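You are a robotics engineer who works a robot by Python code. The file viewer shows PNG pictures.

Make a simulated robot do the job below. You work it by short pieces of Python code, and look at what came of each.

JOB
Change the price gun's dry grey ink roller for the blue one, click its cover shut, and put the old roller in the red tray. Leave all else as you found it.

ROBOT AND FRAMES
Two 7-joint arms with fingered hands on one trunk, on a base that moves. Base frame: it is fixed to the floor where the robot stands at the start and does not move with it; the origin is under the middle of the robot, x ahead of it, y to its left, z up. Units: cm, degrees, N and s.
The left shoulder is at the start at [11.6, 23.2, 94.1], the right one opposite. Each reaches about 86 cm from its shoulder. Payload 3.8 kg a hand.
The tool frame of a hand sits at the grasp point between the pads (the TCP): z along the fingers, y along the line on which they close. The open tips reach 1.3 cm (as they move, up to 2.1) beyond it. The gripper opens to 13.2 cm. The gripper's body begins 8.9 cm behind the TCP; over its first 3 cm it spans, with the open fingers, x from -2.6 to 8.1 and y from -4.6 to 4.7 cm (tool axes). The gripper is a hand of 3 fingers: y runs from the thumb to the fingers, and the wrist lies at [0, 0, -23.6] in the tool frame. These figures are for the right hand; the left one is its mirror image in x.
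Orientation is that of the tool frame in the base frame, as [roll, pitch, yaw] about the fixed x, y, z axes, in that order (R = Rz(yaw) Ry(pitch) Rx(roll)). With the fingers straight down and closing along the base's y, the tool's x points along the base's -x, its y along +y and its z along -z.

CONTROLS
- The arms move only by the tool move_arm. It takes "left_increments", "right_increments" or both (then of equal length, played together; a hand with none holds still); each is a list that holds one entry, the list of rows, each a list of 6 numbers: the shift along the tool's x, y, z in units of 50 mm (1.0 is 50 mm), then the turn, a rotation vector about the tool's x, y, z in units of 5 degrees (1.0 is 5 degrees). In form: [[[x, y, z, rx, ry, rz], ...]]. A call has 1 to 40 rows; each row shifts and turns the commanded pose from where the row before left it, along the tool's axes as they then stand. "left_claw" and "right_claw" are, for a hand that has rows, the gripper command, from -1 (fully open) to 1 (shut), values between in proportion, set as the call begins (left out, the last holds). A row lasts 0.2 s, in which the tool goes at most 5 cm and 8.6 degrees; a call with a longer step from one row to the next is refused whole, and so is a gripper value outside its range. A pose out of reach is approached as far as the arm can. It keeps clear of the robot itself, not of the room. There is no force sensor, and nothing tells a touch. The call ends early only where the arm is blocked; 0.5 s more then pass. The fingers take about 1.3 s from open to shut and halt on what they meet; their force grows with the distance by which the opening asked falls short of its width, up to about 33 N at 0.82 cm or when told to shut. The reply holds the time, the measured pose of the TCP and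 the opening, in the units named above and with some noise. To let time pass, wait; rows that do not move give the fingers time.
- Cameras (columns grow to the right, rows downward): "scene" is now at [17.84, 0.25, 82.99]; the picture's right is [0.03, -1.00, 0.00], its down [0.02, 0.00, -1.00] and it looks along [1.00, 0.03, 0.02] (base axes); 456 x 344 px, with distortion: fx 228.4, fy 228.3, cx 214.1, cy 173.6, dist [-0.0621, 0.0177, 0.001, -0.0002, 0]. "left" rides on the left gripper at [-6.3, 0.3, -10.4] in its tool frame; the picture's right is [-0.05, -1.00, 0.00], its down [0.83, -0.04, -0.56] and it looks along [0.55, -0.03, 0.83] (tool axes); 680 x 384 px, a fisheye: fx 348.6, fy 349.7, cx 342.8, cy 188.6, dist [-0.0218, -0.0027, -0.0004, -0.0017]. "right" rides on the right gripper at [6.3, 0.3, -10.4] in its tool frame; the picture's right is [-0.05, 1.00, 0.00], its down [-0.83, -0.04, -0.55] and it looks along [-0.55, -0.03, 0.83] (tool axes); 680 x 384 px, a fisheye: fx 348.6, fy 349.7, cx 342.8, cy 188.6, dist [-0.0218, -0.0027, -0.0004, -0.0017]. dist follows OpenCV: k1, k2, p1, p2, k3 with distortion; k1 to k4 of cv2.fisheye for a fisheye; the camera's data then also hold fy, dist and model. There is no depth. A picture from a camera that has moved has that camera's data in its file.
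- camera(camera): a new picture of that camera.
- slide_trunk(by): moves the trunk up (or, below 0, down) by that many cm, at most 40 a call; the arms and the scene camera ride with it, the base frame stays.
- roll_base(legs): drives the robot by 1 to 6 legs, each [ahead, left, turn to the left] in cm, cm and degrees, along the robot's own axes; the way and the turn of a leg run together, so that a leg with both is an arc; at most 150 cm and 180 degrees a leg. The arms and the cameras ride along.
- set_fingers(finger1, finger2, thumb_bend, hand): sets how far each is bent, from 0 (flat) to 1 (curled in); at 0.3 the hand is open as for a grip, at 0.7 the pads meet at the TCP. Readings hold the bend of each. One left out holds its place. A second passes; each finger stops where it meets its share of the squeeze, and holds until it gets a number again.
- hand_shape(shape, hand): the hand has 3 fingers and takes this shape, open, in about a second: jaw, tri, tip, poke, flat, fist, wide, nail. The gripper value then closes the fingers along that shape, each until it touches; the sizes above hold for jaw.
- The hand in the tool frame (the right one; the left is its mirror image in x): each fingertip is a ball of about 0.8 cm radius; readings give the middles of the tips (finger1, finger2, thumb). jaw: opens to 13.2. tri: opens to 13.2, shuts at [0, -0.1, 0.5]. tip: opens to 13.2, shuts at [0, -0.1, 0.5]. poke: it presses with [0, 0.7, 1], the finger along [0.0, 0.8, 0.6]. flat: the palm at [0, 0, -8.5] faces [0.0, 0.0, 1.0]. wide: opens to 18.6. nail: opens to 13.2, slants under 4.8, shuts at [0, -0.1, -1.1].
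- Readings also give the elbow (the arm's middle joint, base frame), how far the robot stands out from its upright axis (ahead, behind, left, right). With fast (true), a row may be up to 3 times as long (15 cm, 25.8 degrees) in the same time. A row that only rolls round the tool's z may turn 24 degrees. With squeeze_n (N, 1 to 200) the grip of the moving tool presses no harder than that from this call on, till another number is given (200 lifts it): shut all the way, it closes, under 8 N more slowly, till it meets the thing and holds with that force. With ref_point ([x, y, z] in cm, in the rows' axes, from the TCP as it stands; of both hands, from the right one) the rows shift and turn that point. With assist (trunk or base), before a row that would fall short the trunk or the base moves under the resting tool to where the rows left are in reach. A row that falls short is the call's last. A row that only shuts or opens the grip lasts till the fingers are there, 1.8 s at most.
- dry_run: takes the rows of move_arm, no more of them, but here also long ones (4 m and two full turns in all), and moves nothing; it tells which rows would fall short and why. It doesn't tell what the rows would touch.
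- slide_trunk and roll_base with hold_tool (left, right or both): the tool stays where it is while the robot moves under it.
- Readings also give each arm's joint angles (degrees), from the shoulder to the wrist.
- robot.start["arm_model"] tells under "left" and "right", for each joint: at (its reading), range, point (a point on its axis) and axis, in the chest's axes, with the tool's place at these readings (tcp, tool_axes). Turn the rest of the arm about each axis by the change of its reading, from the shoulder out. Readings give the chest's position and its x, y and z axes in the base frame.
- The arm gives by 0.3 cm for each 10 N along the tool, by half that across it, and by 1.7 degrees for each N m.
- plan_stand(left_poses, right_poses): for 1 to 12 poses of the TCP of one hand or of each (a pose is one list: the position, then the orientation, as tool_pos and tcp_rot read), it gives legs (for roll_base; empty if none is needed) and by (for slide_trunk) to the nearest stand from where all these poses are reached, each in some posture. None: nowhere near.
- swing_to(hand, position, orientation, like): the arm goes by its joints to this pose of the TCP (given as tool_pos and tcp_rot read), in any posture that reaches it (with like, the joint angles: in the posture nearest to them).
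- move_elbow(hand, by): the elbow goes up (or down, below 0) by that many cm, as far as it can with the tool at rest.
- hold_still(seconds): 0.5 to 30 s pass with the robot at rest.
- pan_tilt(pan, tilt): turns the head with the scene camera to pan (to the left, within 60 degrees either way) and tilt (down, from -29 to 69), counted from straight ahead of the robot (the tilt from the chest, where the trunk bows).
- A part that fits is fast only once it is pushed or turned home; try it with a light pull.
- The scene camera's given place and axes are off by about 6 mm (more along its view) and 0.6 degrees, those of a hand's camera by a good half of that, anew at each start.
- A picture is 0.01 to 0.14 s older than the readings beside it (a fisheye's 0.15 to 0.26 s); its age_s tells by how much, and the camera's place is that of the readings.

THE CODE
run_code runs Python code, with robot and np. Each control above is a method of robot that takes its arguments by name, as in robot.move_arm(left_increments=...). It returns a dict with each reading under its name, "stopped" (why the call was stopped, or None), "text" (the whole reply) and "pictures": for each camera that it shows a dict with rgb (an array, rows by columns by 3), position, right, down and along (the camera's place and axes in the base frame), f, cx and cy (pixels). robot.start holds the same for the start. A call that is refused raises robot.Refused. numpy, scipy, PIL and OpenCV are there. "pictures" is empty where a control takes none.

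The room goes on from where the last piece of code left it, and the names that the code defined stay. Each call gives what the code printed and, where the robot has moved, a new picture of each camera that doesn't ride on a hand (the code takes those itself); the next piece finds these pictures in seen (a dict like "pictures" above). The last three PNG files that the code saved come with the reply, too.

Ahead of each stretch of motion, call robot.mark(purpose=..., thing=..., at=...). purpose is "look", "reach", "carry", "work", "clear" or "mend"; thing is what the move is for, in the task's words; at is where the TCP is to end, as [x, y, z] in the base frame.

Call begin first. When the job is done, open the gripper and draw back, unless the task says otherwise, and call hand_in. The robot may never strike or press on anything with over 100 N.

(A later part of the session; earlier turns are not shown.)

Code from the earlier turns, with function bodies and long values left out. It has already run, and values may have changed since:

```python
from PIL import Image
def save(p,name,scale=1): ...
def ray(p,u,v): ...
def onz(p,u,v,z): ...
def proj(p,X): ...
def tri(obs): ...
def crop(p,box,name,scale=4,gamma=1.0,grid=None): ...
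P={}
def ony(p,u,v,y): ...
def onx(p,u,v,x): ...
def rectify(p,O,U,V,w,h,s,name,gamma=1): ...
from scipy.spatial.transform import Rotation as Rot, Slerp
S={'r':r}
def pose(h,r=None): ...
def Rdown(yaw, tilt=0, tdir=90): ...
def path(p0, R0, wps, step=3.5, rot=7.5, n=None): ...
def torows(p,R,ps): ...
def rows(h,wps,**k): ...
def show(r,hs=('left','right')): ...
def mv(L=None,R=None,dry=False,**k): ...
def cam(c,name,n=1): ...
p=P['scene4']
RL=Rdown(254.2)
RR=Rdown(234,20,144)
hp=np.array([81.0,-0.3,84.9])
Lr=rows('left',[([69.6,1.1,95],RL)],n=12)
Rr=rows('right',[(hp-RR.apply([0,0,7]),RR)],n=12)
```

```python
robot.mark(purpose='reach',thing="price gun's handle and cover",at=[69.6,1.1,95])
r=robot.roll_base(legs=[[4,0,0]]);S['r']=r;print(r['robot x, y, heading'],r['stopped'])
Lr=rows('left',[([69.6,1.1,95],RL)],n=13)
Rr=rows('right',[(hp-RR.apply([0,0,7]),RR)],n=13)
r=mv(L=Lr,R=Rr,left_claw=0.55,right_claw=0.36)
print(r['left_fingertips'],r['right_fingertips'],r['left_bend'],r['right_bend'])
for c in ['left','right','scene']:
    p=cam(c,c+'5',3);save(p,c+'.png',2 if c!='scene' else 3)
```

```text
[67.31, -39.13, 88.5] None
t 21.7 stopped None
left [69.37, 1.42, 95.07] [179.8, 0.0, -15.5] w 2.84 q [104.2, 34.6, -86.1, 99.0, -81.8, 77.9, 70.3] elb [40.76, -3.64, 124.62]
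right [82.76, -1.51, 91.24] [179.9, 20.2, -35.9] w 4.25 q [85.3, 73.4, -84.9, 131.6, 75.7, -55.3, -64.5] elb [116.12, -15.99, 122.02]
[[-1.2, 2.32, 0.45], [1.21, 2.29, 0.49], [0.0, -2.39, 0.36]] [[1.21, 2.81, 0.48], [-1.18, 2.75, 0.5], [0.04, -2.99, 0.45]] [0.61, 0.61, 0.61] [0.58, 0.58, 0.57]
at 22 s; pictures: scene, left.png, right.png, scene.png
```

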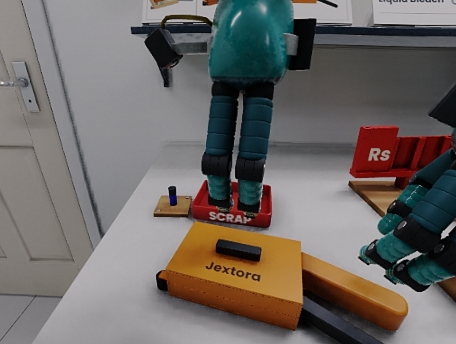

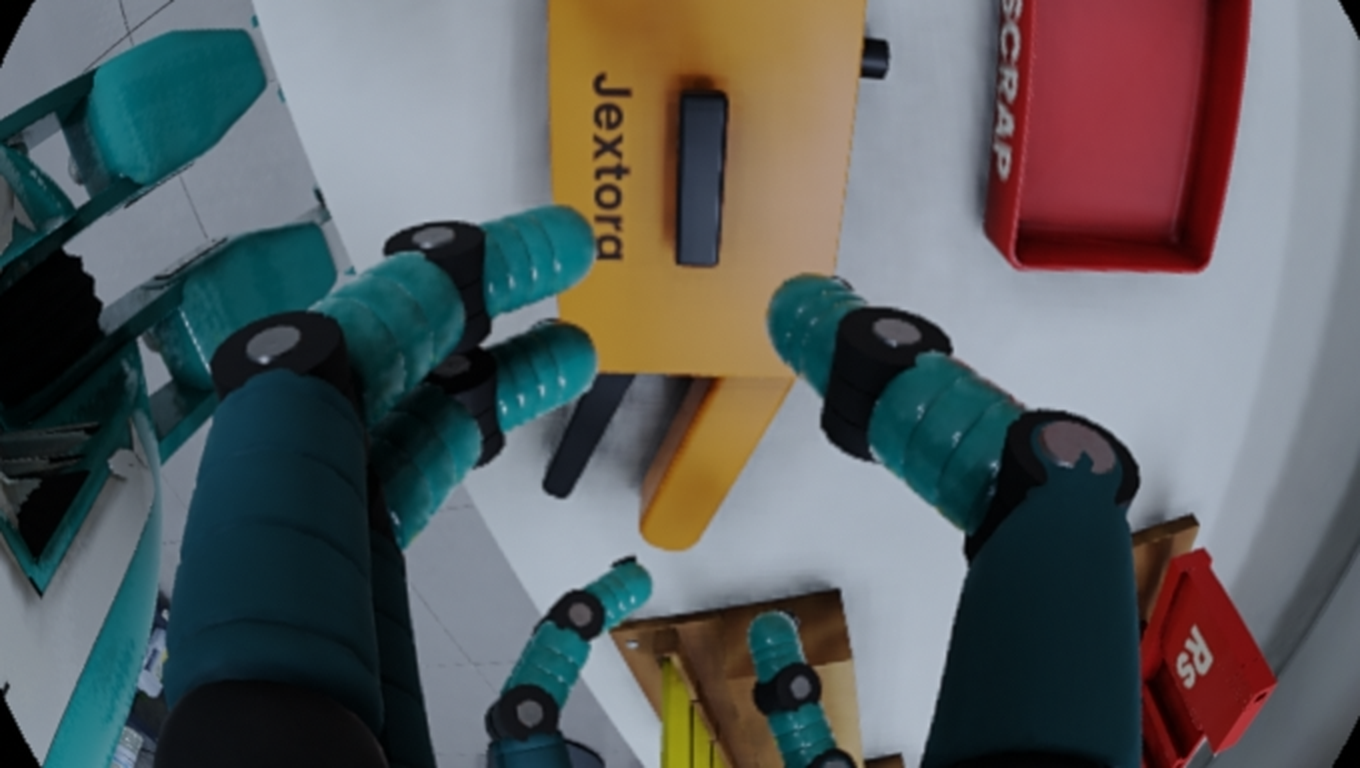

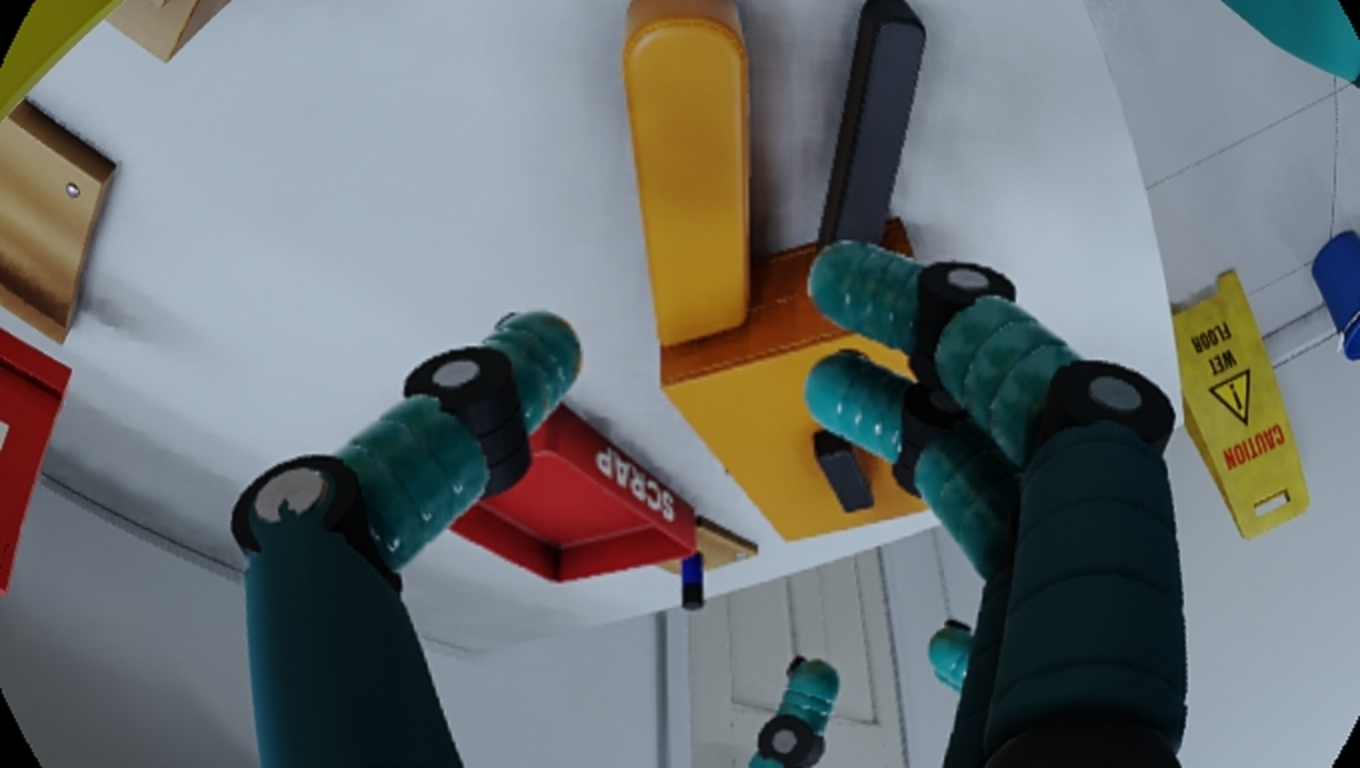

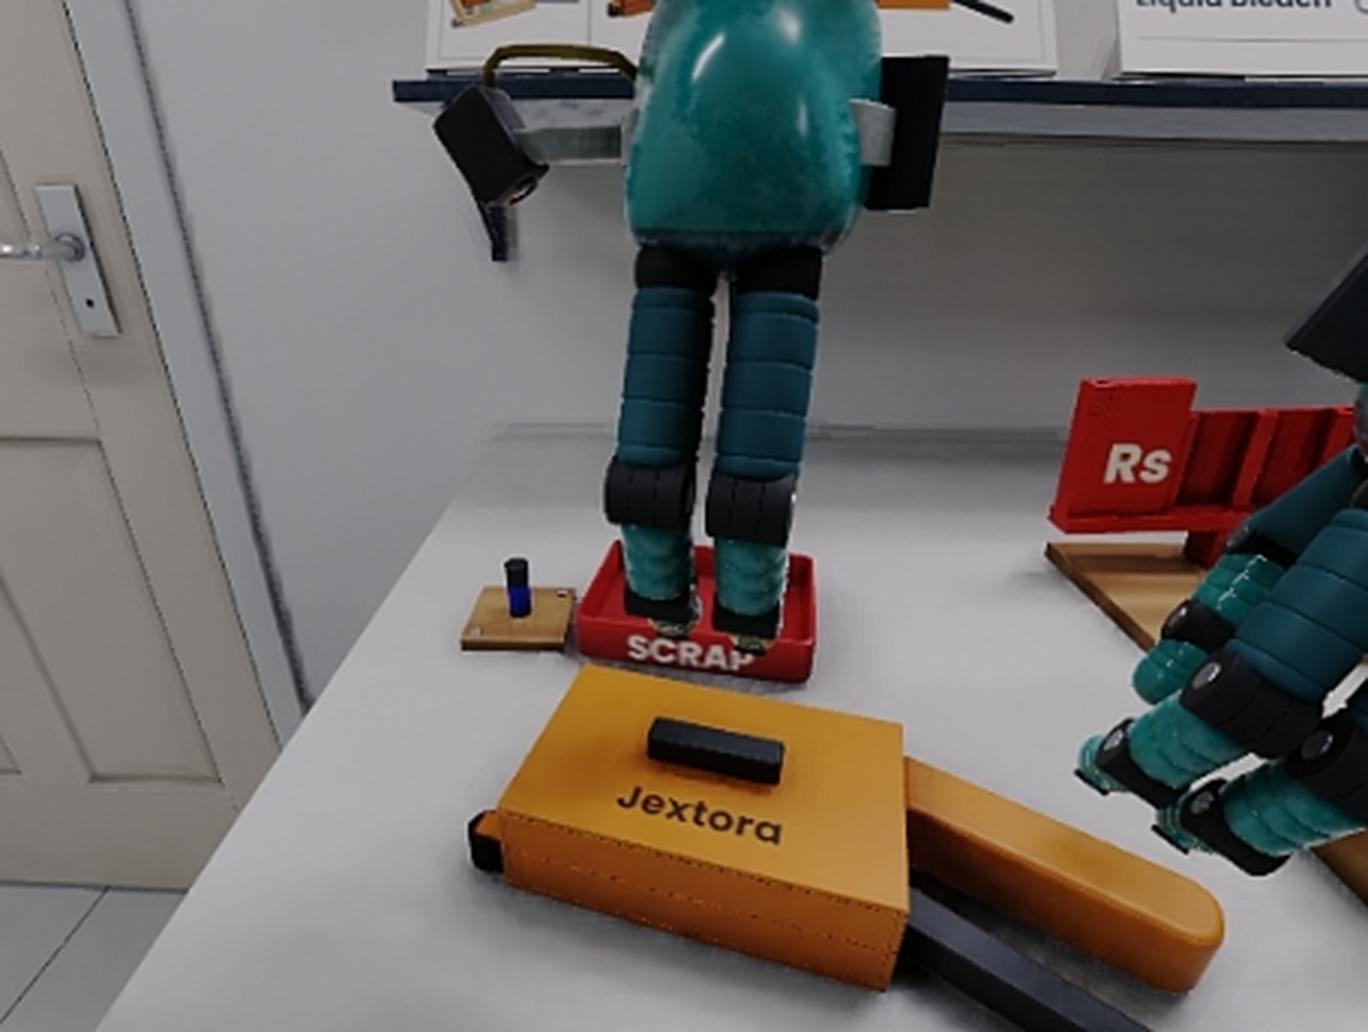

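```python
ST={'5':S['r']}
def tips(h,r=None):
    r=r or S['r'];p,R=pose(h,r);return p+R.apply(np.array(r[h+'_fingertips']))
def sphere(c,p,rad=0.8):
    d=np.array(c)-np.array(p['position']);L=np.linalg.norm(d);d/=L
    a=np.cross(d,[0.3,0.5,0.8]);a/=np.linalg.norm(a);b=np.cross(d,a)
    t=np.linspace(0,2*np.pi,40);k=rad/np.sqrt(1-(rad/L)**2)
    return c+k*(np.cos(t)[:,None]*a+np.sin(t)[:,None]*b)
def over(p,box,name,scale,lines=(),gamma=0.75,grid=10,pts=()):
    from PIL import ImageDraw
    crop(p,box,name,scale,gamma,grid);im=Image.open(name);d=ImageDraw.Draw(im)
    for Ls in lines:
        Ls=np.array(Ls,float)
        if len(Ls)<20: Ls=np.concatenate([np.linspace(Ls[i],Ls[i+1],12) for i in range(len(Ls)-1)])
        uv=(proj(p,Ls)-box[:2]+.5)*scale;d.line([tuple(x) for x in uv],fill=(255,0,255),width=1)
    for X in pts:
        x,y=((proj(p,X)-box[:2]+.5)*scale)[0];d.line([x-5,y,x+5,y],fill=(0,255,0));d.line([x,y-5,x,y+5],fill=(0,255,0))
    im.save(name)
def rect(c,yaw,l,w,z):
    a=np.radians(yaw);u=np.array([np.cos(a),np.sin(a),0]);v=np.array([-np.sin(a),np.cos(a),0]);C=np.array([c[0],c[1],z])
    return [C+i*l/2*u+j*w/2*v for i,j in [(-1,-1),(-1,1),(1,1),(1,-1),(-1,-1)]]
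T=list(tips('left'))+list(tips('right'))
G=[rect((69.6,1.1),-15.8,13.8,8.5,87.4),rect((69.6,1.1),-15.8,4.8,1.1,88.5)]
for c,box,sc,nm in [('left',(200,0,500,340),4,'a.png'),('right',(220,0,520,384),3,'b.png'),('scene',(145,170,445,344),4,'c.png')]:
    p=P[c+'5'];over(p,box,nm,sc,[sphere(t,p) for t in T]+G,grid=20)
```

```text
at 22 s; pictures: a.png, b.png, c.png
```

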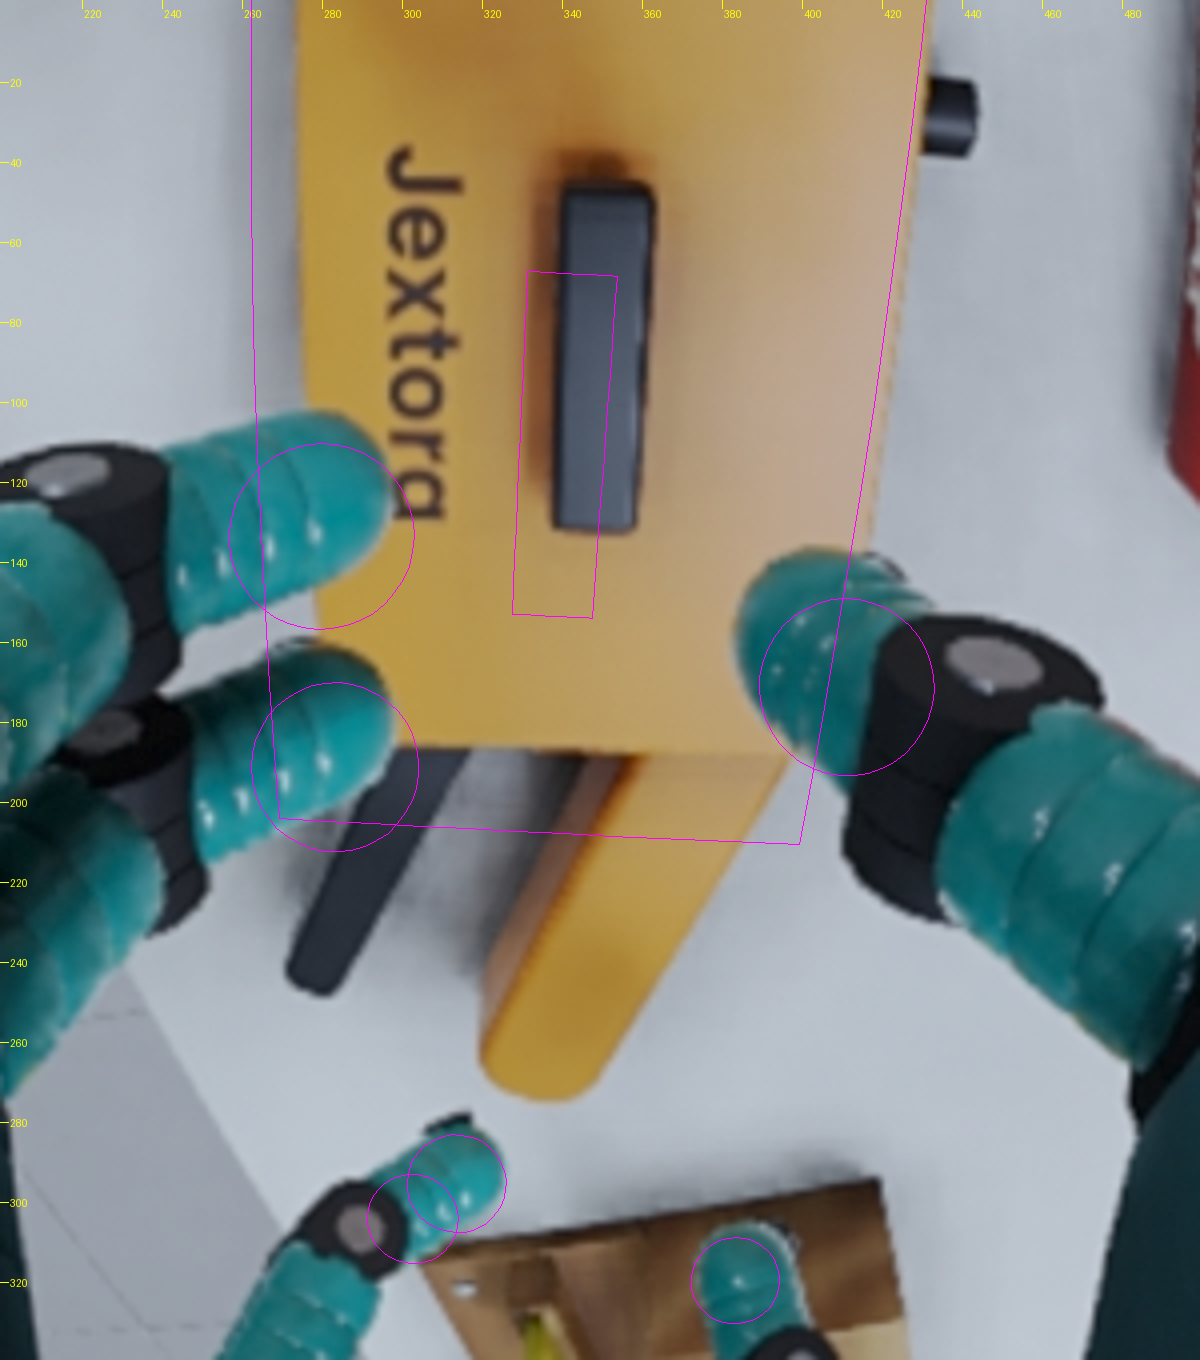

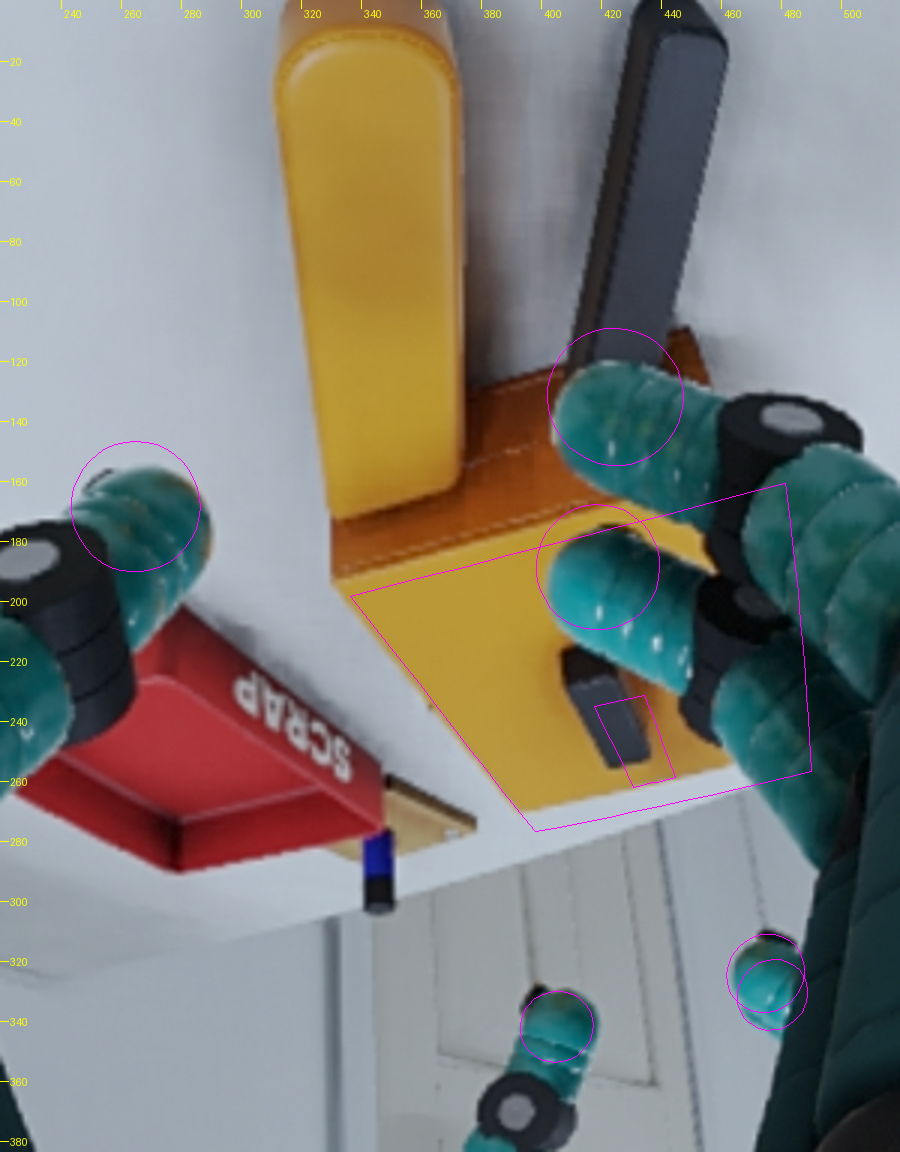

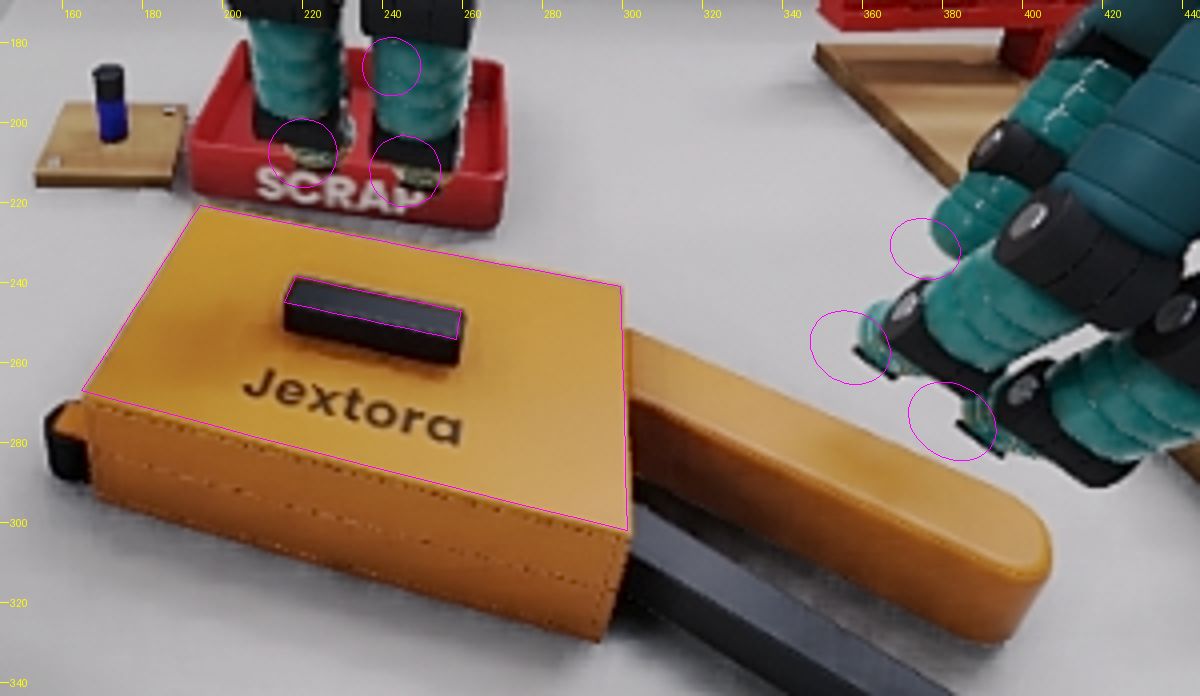

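```python
from scipy.optimize import least_squares
from scipy.ndimage import map_coordinates, gaussian_filter
CAL={'left':np.zeros(6),'right':np.zeros(6),'scene':np.zeros(6)}
def adj(p,e):
    M=np.stack([p['right'],p['down'],p['along']],1);U,_,Vt=np.linalg.svd(M);M=U@Vt
    M2=M@Rot.from_rotvec(np.radians(e[3:])).as_matrix()
    q=dict(p);q['position']=np.array(p['position'])+M@e[:3];q['right'],q['down'],q['along']=M2.T;return q
def kind(n): return 'left' if n.startswith('left') else 'scene' if n.startswith('scene') else 'right'
def C(n): return adj(P[n],CAL[kind(n)])
print([robot.camera(camera='left')['pictures']['left']['position'] for _ in range(3)], P['left5']['position'],P['left5']['along'].round(4).tolist())
crop(P['scene5'],(345,215,425,295),'a.png',12,0.7,5)
crop(P['left5'],(260,30,420,200),'b.png',6,0.7,10)
crop(P['right5'],(320,100,480,310),'c.png',5,0.7,10)
```

```text
[array([ 63.28,   2.71, 105.44]), array([ 63.28,   2.71, 105.44]), array([ 63.28,   2.71, 105.44])] [ 63.28   2.71 105.44] [0.5383, -0.1221, -0.8338]
at 22 s; pictures: a.png, b.png, c.png
```

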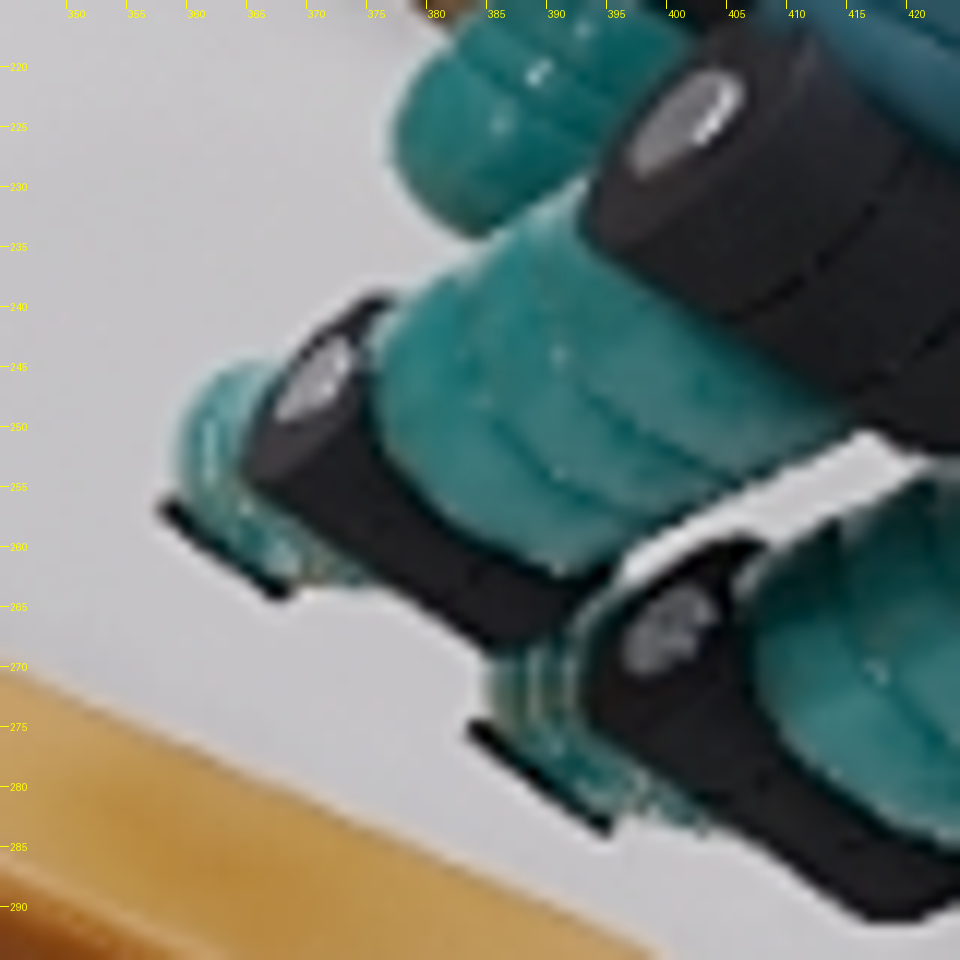

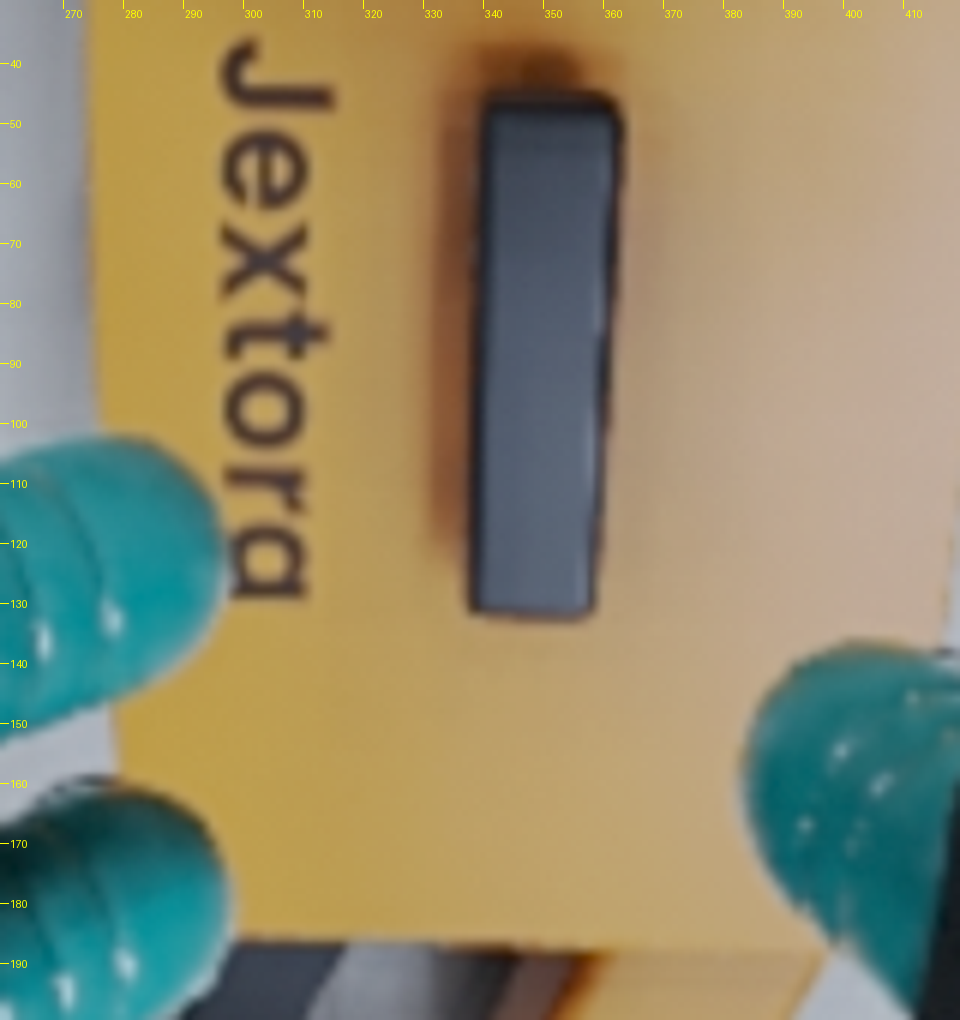

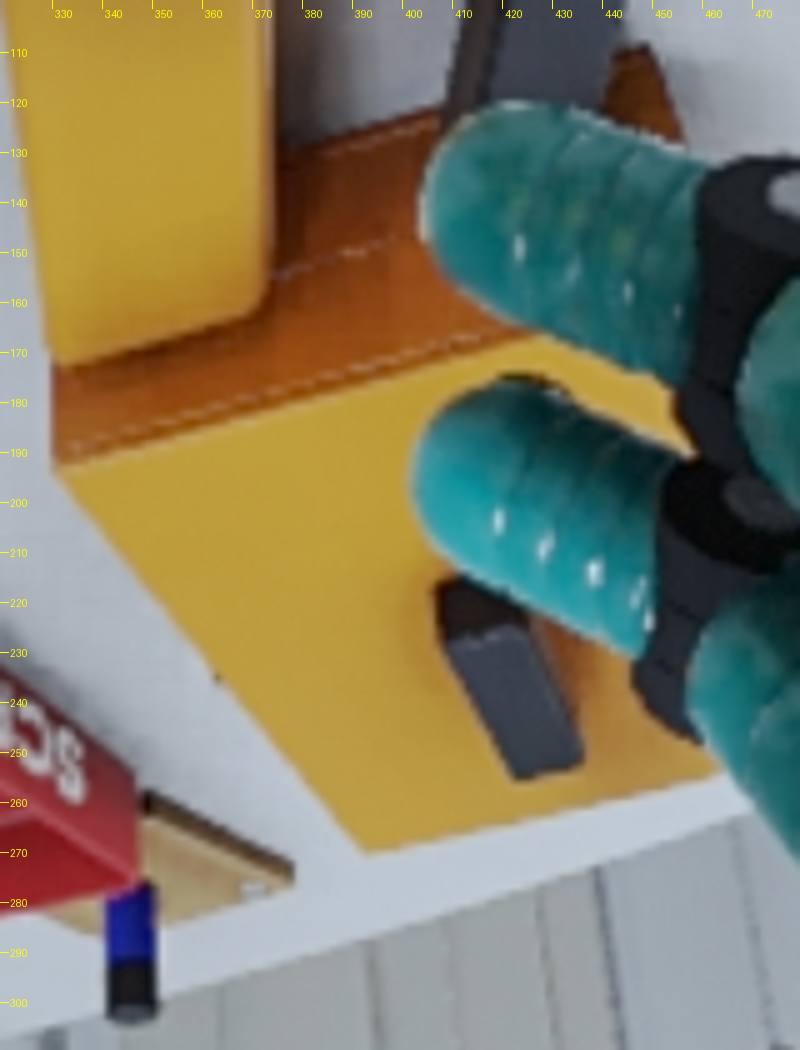

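```python
def gunpts(g):
    cx,cy,yaw,l,w,zt,bl,bw,bh,zb=g[:10]
    c=rect((cx,cy),yaw,l,w,zt);b=rect((cx,cy),yaw,bl,bw,zt+bh);bb=rect((cx,cy),yaw,bl,bw,zt);o=rect((cx,cy),yaw,l,w,zb)
    D={}
    for i,n in enumerate(['FL','BL','BR','FR']): D[n]=c[i];D['b'+n]=b[i];D['bb'+n]=bb[i];D['o'+n]=o[i]
    D['rol']=np.array(g[10:13]);return D
OBS=[('scene4','FL',173.7,241,.7),('scene4','BL',198.3,203.7,.7),('scene4','BR',292.3,220,.7),('scene4','FR',292.3,267.3,.7),('scene4','oFL',176,265.5,1),('scene4','oFR',286,293,1),('scene4','rol',176.8,176.5,.7),
('scene5','FL',165,267.5,.7),('scene5','BL',194.5,220.7,.7),('scene5','BR',300.2,241,.7),('scene5','FR',302.5,302.3,.7),('scene5','oFL',167.8,294,1),('scene5','oFR',294.5,330,1),('scene5','rol',171.5,187,.7),
('scene4','bbFL',217.7,228,1),('scene4','bbFR',255.5,235.5,1),('scene4','bBL',220,217,1),('scene4','bBR',257,223,1),
('right5','BR',330,192.6,.7),('right5','BL',392.7,270,.7),('right5','bBR',408,228,1),('right5','bFR',425.5,224.5,1),('right5','bBL',423,255.5,1),('right5','bFL',436.3,252.3,1),('right5','oFR',449,108.5,1.5),('right5','rol',345.8,302.3,.7),
('right1','FL',452,156,1),('right1','BL',492,165,1),('right1','BR',464,224,1),('right1','FR',426,218.5,1),
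('scene2','FL',393,205.5,.8),('scene2','BL',341,188,.8),('scene2','BR',366.5,169.5,.8),('scene2','FR',412,182.5,.8),('scene2','rol',282.5,185,.8),('scene0','rol',126,156,.8),
('left5','bFR',337.5,131.7,1),('left5','bBR',358.5,132.4,1),('left5','bFL',339.7,47.5,1.2),('left5','bBL',363.3,48,1.2)]
LOBS=[('left5','FR','BR',300,186),('left5','FR','BR',395,188.2),('left5','FL','FR',274,30),('left5','FL','FR',279,157),('left5','BL','BR',433.3,0),('left5','BL','BR',417.5,135),('right5','FR','BR',425,167),('right5','FL','BL',462,254)]
TL5,TR5=tips('left',ST['5']),tips('right',ST['5'])
TOBS=[('left5',TL5[0],275.3,124.3,2),('left5',TL5[1],277.5,181.7,2),('left5',TL5[2],405,158,2.5),('left5',TR5[1],313.7,293,2.5),('left5',TR5[2],383.5,315.8,2.5),
('right5',TR5[0],425.8,142.2,2),('right5',TR5[1],422.5,196.8,2),('right5',TR5[2],268.8,177.2,2.5),('right5',TL5[2],405.5,341.2,2.5),('right5',TL5[1],475.8,324.5,2.5),
('scene5',TR5[2],385.5,225.5,2),('scene5',TR5[1],368.7,253.7,2),('scene5',TR5[0],395.5,273,2)]
names=sorted({o[0] for o in OBS})
def unpack(x):
    cal={k:x[13+6*i:19+6*i] for i,k in enumerate(['left','right','scene'])}
    return x[:13],cal,{n:adj(P[n],cal[kind(n)]+x[31+6*i:37+6*i]) for i,n in enumerate(names)}
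def linres(p,A,B,u,v):
    o,d=ray(p,u,v);n=np.cross(A-o,B-o);return p['f']*d@n/np.linalg.norm(n)
def res(x):
    g,cal,cs=unpack(x);D=gunpts(g);out=[]
    for n,k,u,v,s in OBS: out+=list((proj(cs[n],D[k])[0]-[u,v])/s)
    for n,a,b,u,v in LOBS: out.append(linres(cs[n],D[a],D[b],u,v)/.7)
    for n,X,u,v,s in TOBS: out+=list((proj(cs[n],X)[0]-[u,v])/s)
    for k,s in (('left',.55),('right',.55),('scene',1)): out+=list(cal[k]/(s*np.array([.4,.4,.7,.45,.45,.45])))
    out+=list((x[31:].reshape(-1,6)/[.1,.1,.1,.15,.15,.15]).ravel())
    return np.array(out)
x0=np.r_[69.6,1.1,-15.8,13.8,8.5,87.4,4.8,1.1,1.1,82.8,59,17.2,87.2,np.zeros(18+6*len(names))]
s=least_squares(res,x0,loss='soft_l1');g,cal,cs=unpack(s.x);sd=np.sqrt(np.diag(np.linalg.inv(s.jac.T@s.jac)))
print(g,sd[:13],cal,s.cost,sep='\n');print(s.x[31:].reshape(-1,6),names);print(res(s.x)[:2*len(OBS)+8+26].round(1))
CAL.update(cal);G0=g.copy()
p=cs['right5'];print('handle top R',[onz(p,*c,g[9]+2.8) for c in [(312,30),(372,30),(330,170),(371,160)]])
p=cs['scene4']
print('handle bot',[onz(p,*c,g[9]) for c in [(293,260),(364,292)]])
print('handle top',[onz(p,*c,g[9]+2.8) for c in [(293,242.5),(371,276),(293,229.3),(372,261)]])
print('trig top',[onz(p,*c,g[9]+1.9) for c in [(292,274),(367,313.5),(293,263),(369,304)]])
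```

```text
[ 69.4    1.81 -15.14  13.87   8.56  86.17   4.86   1.17   1.19  81.96
  58.77  17.33  86.13]
[0.07 0.05 0.22 0.09 0.06 0.07 0.06 0.05 0.05 0.11 0.15 0.13 0.12]
{'left': array([ 0.15,  0.29,  0.23, -0.09, -0.23,  0.24]), 'right': array([-0.12, -0.27, -0.29,  0.05,  0.2 ,  0.06]), 'scene': array([-0.19,  0.65,  1.19, -0.4 , -0.17, -0.15])}
18.24389700049059
[[ 0.03  0.04  0.01 -0.03 -0.07  0.07]
 [ 0.03 -0.01 -0.01  0.04  0.11 -0.  ]
 [-0.06 -0.02 -0.   -0.02 -0.03  0.02]
 [-0.01  0.01 -0.   -0.01 -0.01 -0.01]
 [ 0.01  0.05 -0.02 -0.09  0.01  0.03]
 [-0.02 -0.02  0.01  0.02 -0.03 -0.01]
 [ 0.01 -0.01  0.03  0.04  0.01 -0.03]] ['left5', 'right1', 'right5', 'scene0', 'scene2', 'scene4', 'scene5']
[-0.3 -0.4 -0.1  0.4  0.1 -0.1 -0.  -0.7  0.1  0.1  0.4 -0.1  0.  -0.3
 -0.1  0.4 -0.2  0.  -0.3 -0.4 -0.1  0.4  0.7 -0.1  0.2 -0.5  0.4 -0.2
 -0.1  1.1 -0.5  0.9  0.2 -0.5  0.   0.2  0.2  0.3 -0.  -0.2 -0.3  0.5
 -1.2 -0.  -0.6 -0.3  0.3 -0.3  0.3 -0.6  0.3 -0.1 -0.  -0.2  0.4  0.5
  0.3  0.1  0.1 -0.6  0.8  0.7 -0.1 -0.1 -0.4  0.2 -0.1 -0.4 -0.1  0.3
 -0.1  0.1  0.1  0.1 -0.2  0.2  0.9 -0.3  0.2  0.2  0.6 -1.1  0.1 -0.5
 -0.1 -0.8 -0.1  0.7 -0.2 -0.8  0.8  0.2  1.6  1.  -0.4 -0.8  0.1  0.
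  0.6 -0.5 -0.8 -0.4  0.5 -0.2  0.3  1.  -0.4  0.7  0.4  1.  -0.3 -0.4
 -0.  -0.3]
handle top R [array([85.66, -1.92, 84.76]), array([83.98, -3.98, 84.76]), array([77.6 ,  3.81, 84.76]), array([76.72,  1.23, 84.76])]
handle bot [array([77.08,  0.9 , 81.96]), array([84.11, -3.94, 81.96])]
handle top [array([76.72,  1.19, 84.76]), array([83.98, -4.05, 84.76]), array([77.45,  3.86, 84.76]), array([85.36, -1.88, 84.76])]
trig top [array([75.59, -3.08, 83.86]), array([81.73, -7.77, 83.86]), array([76.15, -1.42, 83.86]), array([82.5 , -6.77, 83.86])]
at 22 s; pictures: none, as the robot has not moved
```

```python
pR,QR=pose('right');pL,QL=pose('left')
for n,ob in [('R f2 dist cap',[('left5',289.5,306.3),('scene5',370.5,246)]),('R f2 mid cap',[('left5',265,356),('scene5',401.5,224.5)]),('R f1 dist cap',[('right5',483,138.5),])]:
    if len(ob)>1:
        X,e=tri([(C(a),u,v) for a,u,v in ob]);print(n,QR.inv().apply(X-pR),e)
def ontool(n,h,u,v,x):
    p,Q=pose(h,ST[n[len(kind(n)):]]);o,d=ray(C(n),u,v);o=Q.inv().apply(o-p);d=Q.inv().apply(d);return o+d*(x-o[0])/d[0]
print('R f1 dist',ontool('right5','right',483,138.5,2.2),'mid',ontool('right5','right',557,197,2.3),'thumb dist',ontool('right5','right',228,186,1.0),'mid',ontool('right5','right',145,245,1.1))
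print('L f1 dist',ontool('left5','left',216,117.5,-2.2),'mid',ontool('left5','left',136,172,-2.3),'thumb dist',ontool('left5','left',448,165,-1.0),'mid',ontool('left5','left',538,223,-1.1))
```

```text
R f2 dist cap [-1.89  4.15 -1.06] [0.02, 0.02]
R f2 mid cap [-1.92  4.94 -4.38] [0.03, 0.03]
R f1 dist [ 2.2   4.2  -1.43] mid [ 2.3   4.99 -4.74] thumb dist [ 1.   -3.8  -1.61] mid [ 1.1  -5.5  -4.52]
L f1 dist [-2.2   3.71 -1.43] mid [-2.3   4.58 -4.66] thumb dist [-1.   -3.13 -1.52] mid [-1.1  -4.88 -4.38]
at 22 s; pictures: none, as the robot has not moved
```

```python
RL=Rdown(270-15.1); RR=Rdown(234.4,14,144.4)
hp=np.array([81.1,-0.33,84.35]); bp=np.array([69.4,1.8,87.6])
robot.mark(purpose='reach',thing="price gun's handle and cover bar",at=list(bp))
Lr=rows('left',[(bp+[0,0,3],RL,1.6),(bp,RL,0.8)])
Rr=rows('right',[(hp-RR.apply([0,0,3]),RR,1.4),(hp,RR,0.8)])
r=mv(L=Lr,R=Rr,right_claw=0.42)
print(r['left_fingertips'],r['right_fingertips']);print(tips('left'),tips('right'))
ST['6']=r
for c in ['left','right','scene']:
    p=cam(c,c+'6',3);save(p,c+'.png',2 if c!='scene' else 3)
```

```text
t 23.5 stopped None
left [69.56, 1.68, 87.63] [179.9, 0.0, -15.6] w 2.9 q [98.0, 30.9, -90.5, 96.3, -88.8, 72.7, 70.6] elb [41.5, -3.08, 120.4]
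right [81.17, -0.28, 84.3] [-179.8, 13.9, -35.7] w 3.94 q [82.6, 61.4, -89.9, 121.7, 70.7, -57.6, -62.6] elb [112.54, -11.81, 118.16]
[[-1.2, 2.32, 0.45], [1.21, 2.29, 0.49], [0.0, -2.39, 0.36]] [[1.17, 2.68, 0.58], [-1.15, 2.7, 0.57], [-0.01, -2.83, 0.37]]
[[67.78 -0.23 87.18]
 [70.11 -0.85 87.14]
 [70.2   3.98 87.27]] [[80.41 -3.03 83.45]
 [78.58 -1.74 84.01]
 [82.74  2.08 83.95]]
at 23 s; pictures: scene, left.png, right.png, scene.png
```

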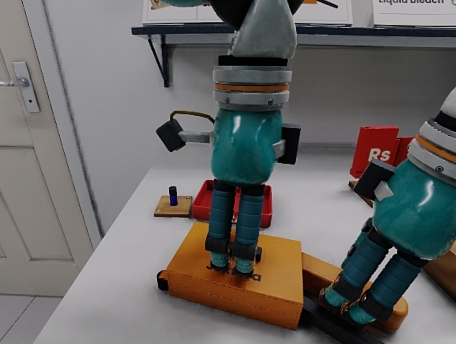

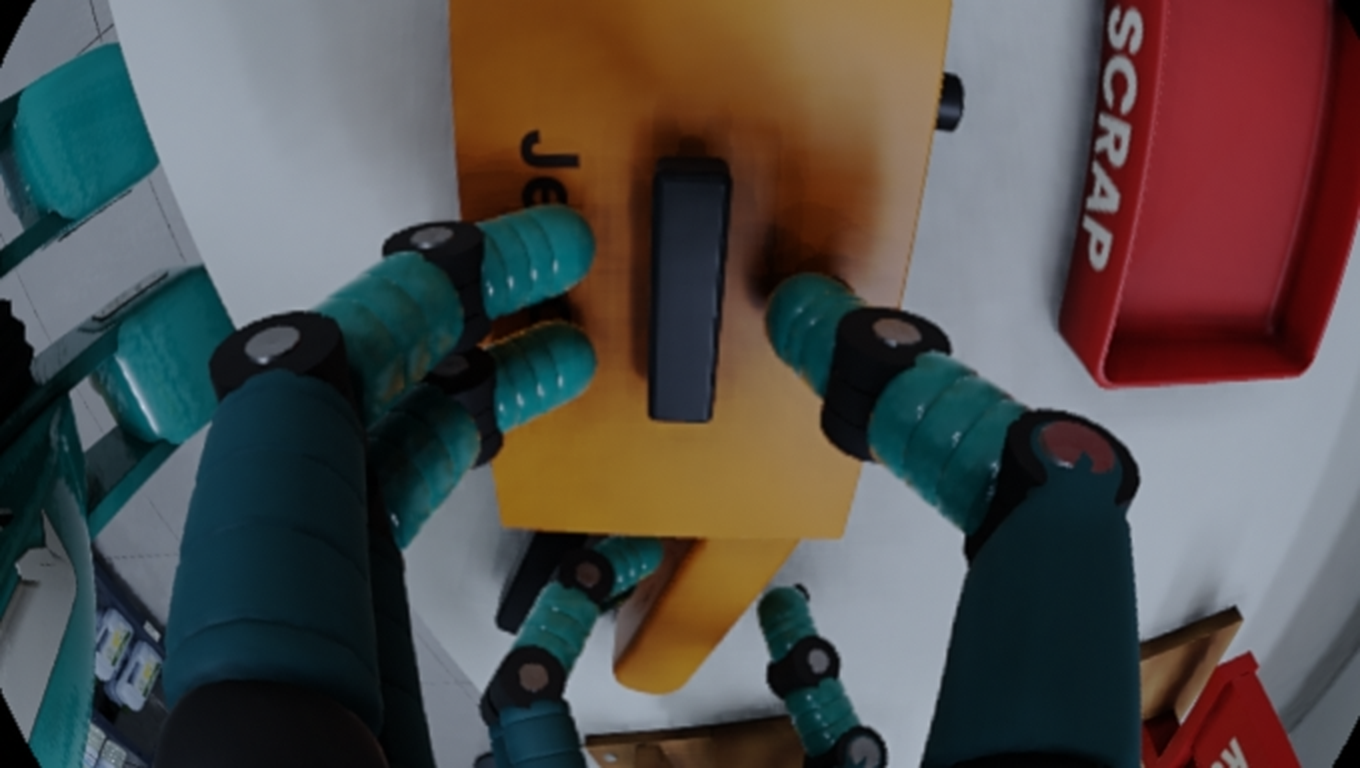

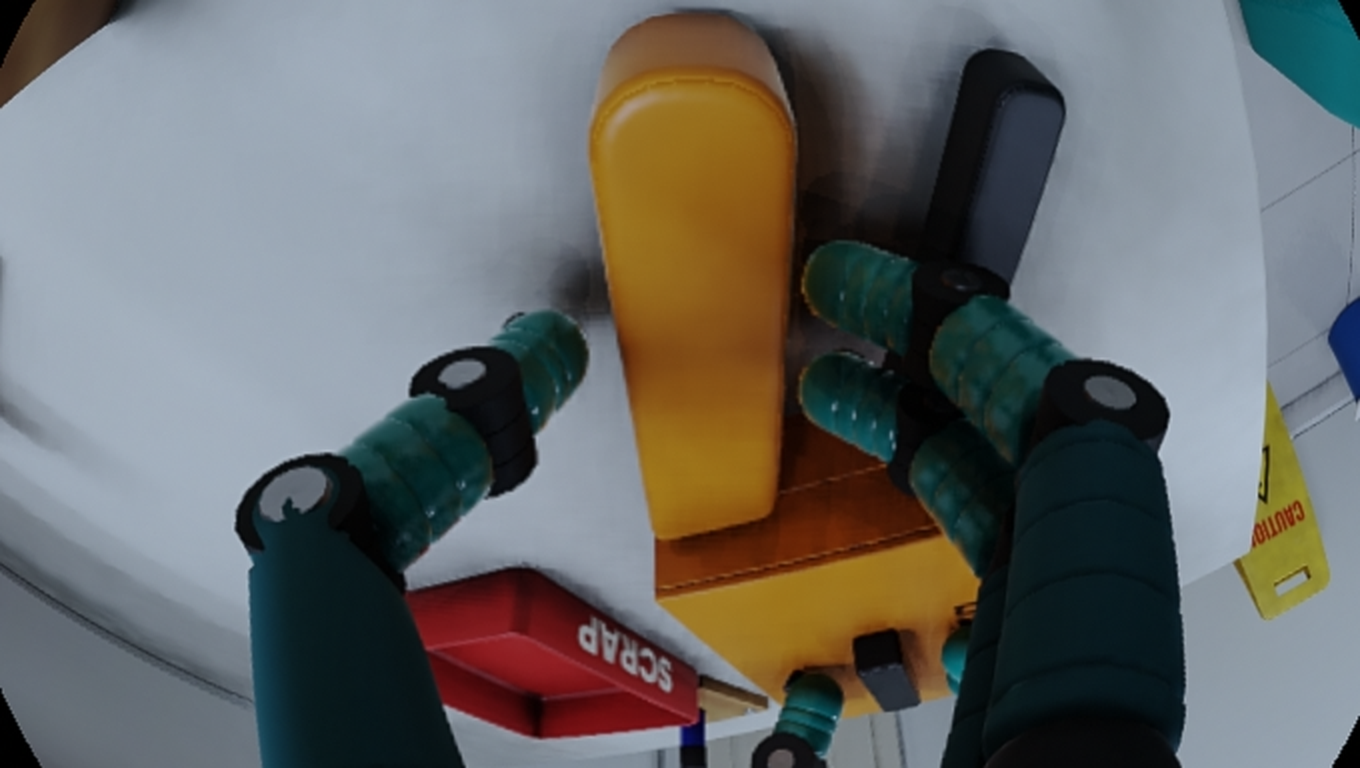

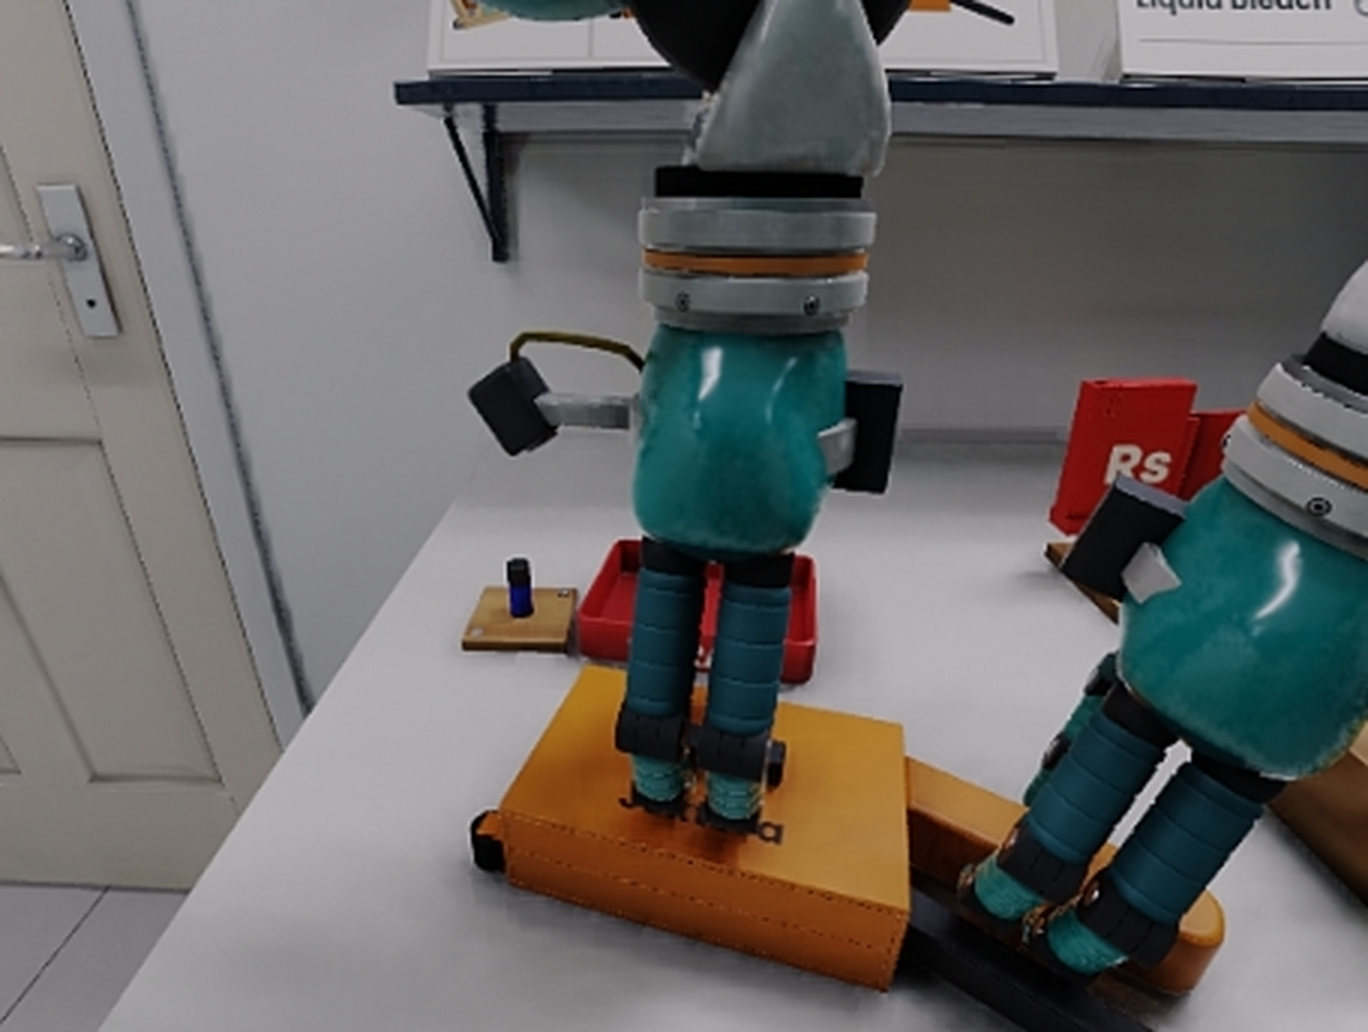

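```python
def gl(g): return [rect(g[:2],g[2],g[3],g[4],g[5]),rect(g[:2],g[2],g[6],g[7],g[5]+g[8]),rect(g[:2],g[2],g[6],g[7],g[5])]
T=list(tips('left'))+list(tips('right'))
for c,box,sc,nm in [('left',(210,40,490,300),4,'a.png'),('right',(310,240,510,384),6,'b.png'),('scene',(145,210,345,344),6,'c.png')]:
    p=C(c+'6');over(p,box,nm,sc,[sphere(t,p) for t in T]+gl(G0),grid=10)
```

```text
at 23 s; pictures: a.png, b.png, c.png
```

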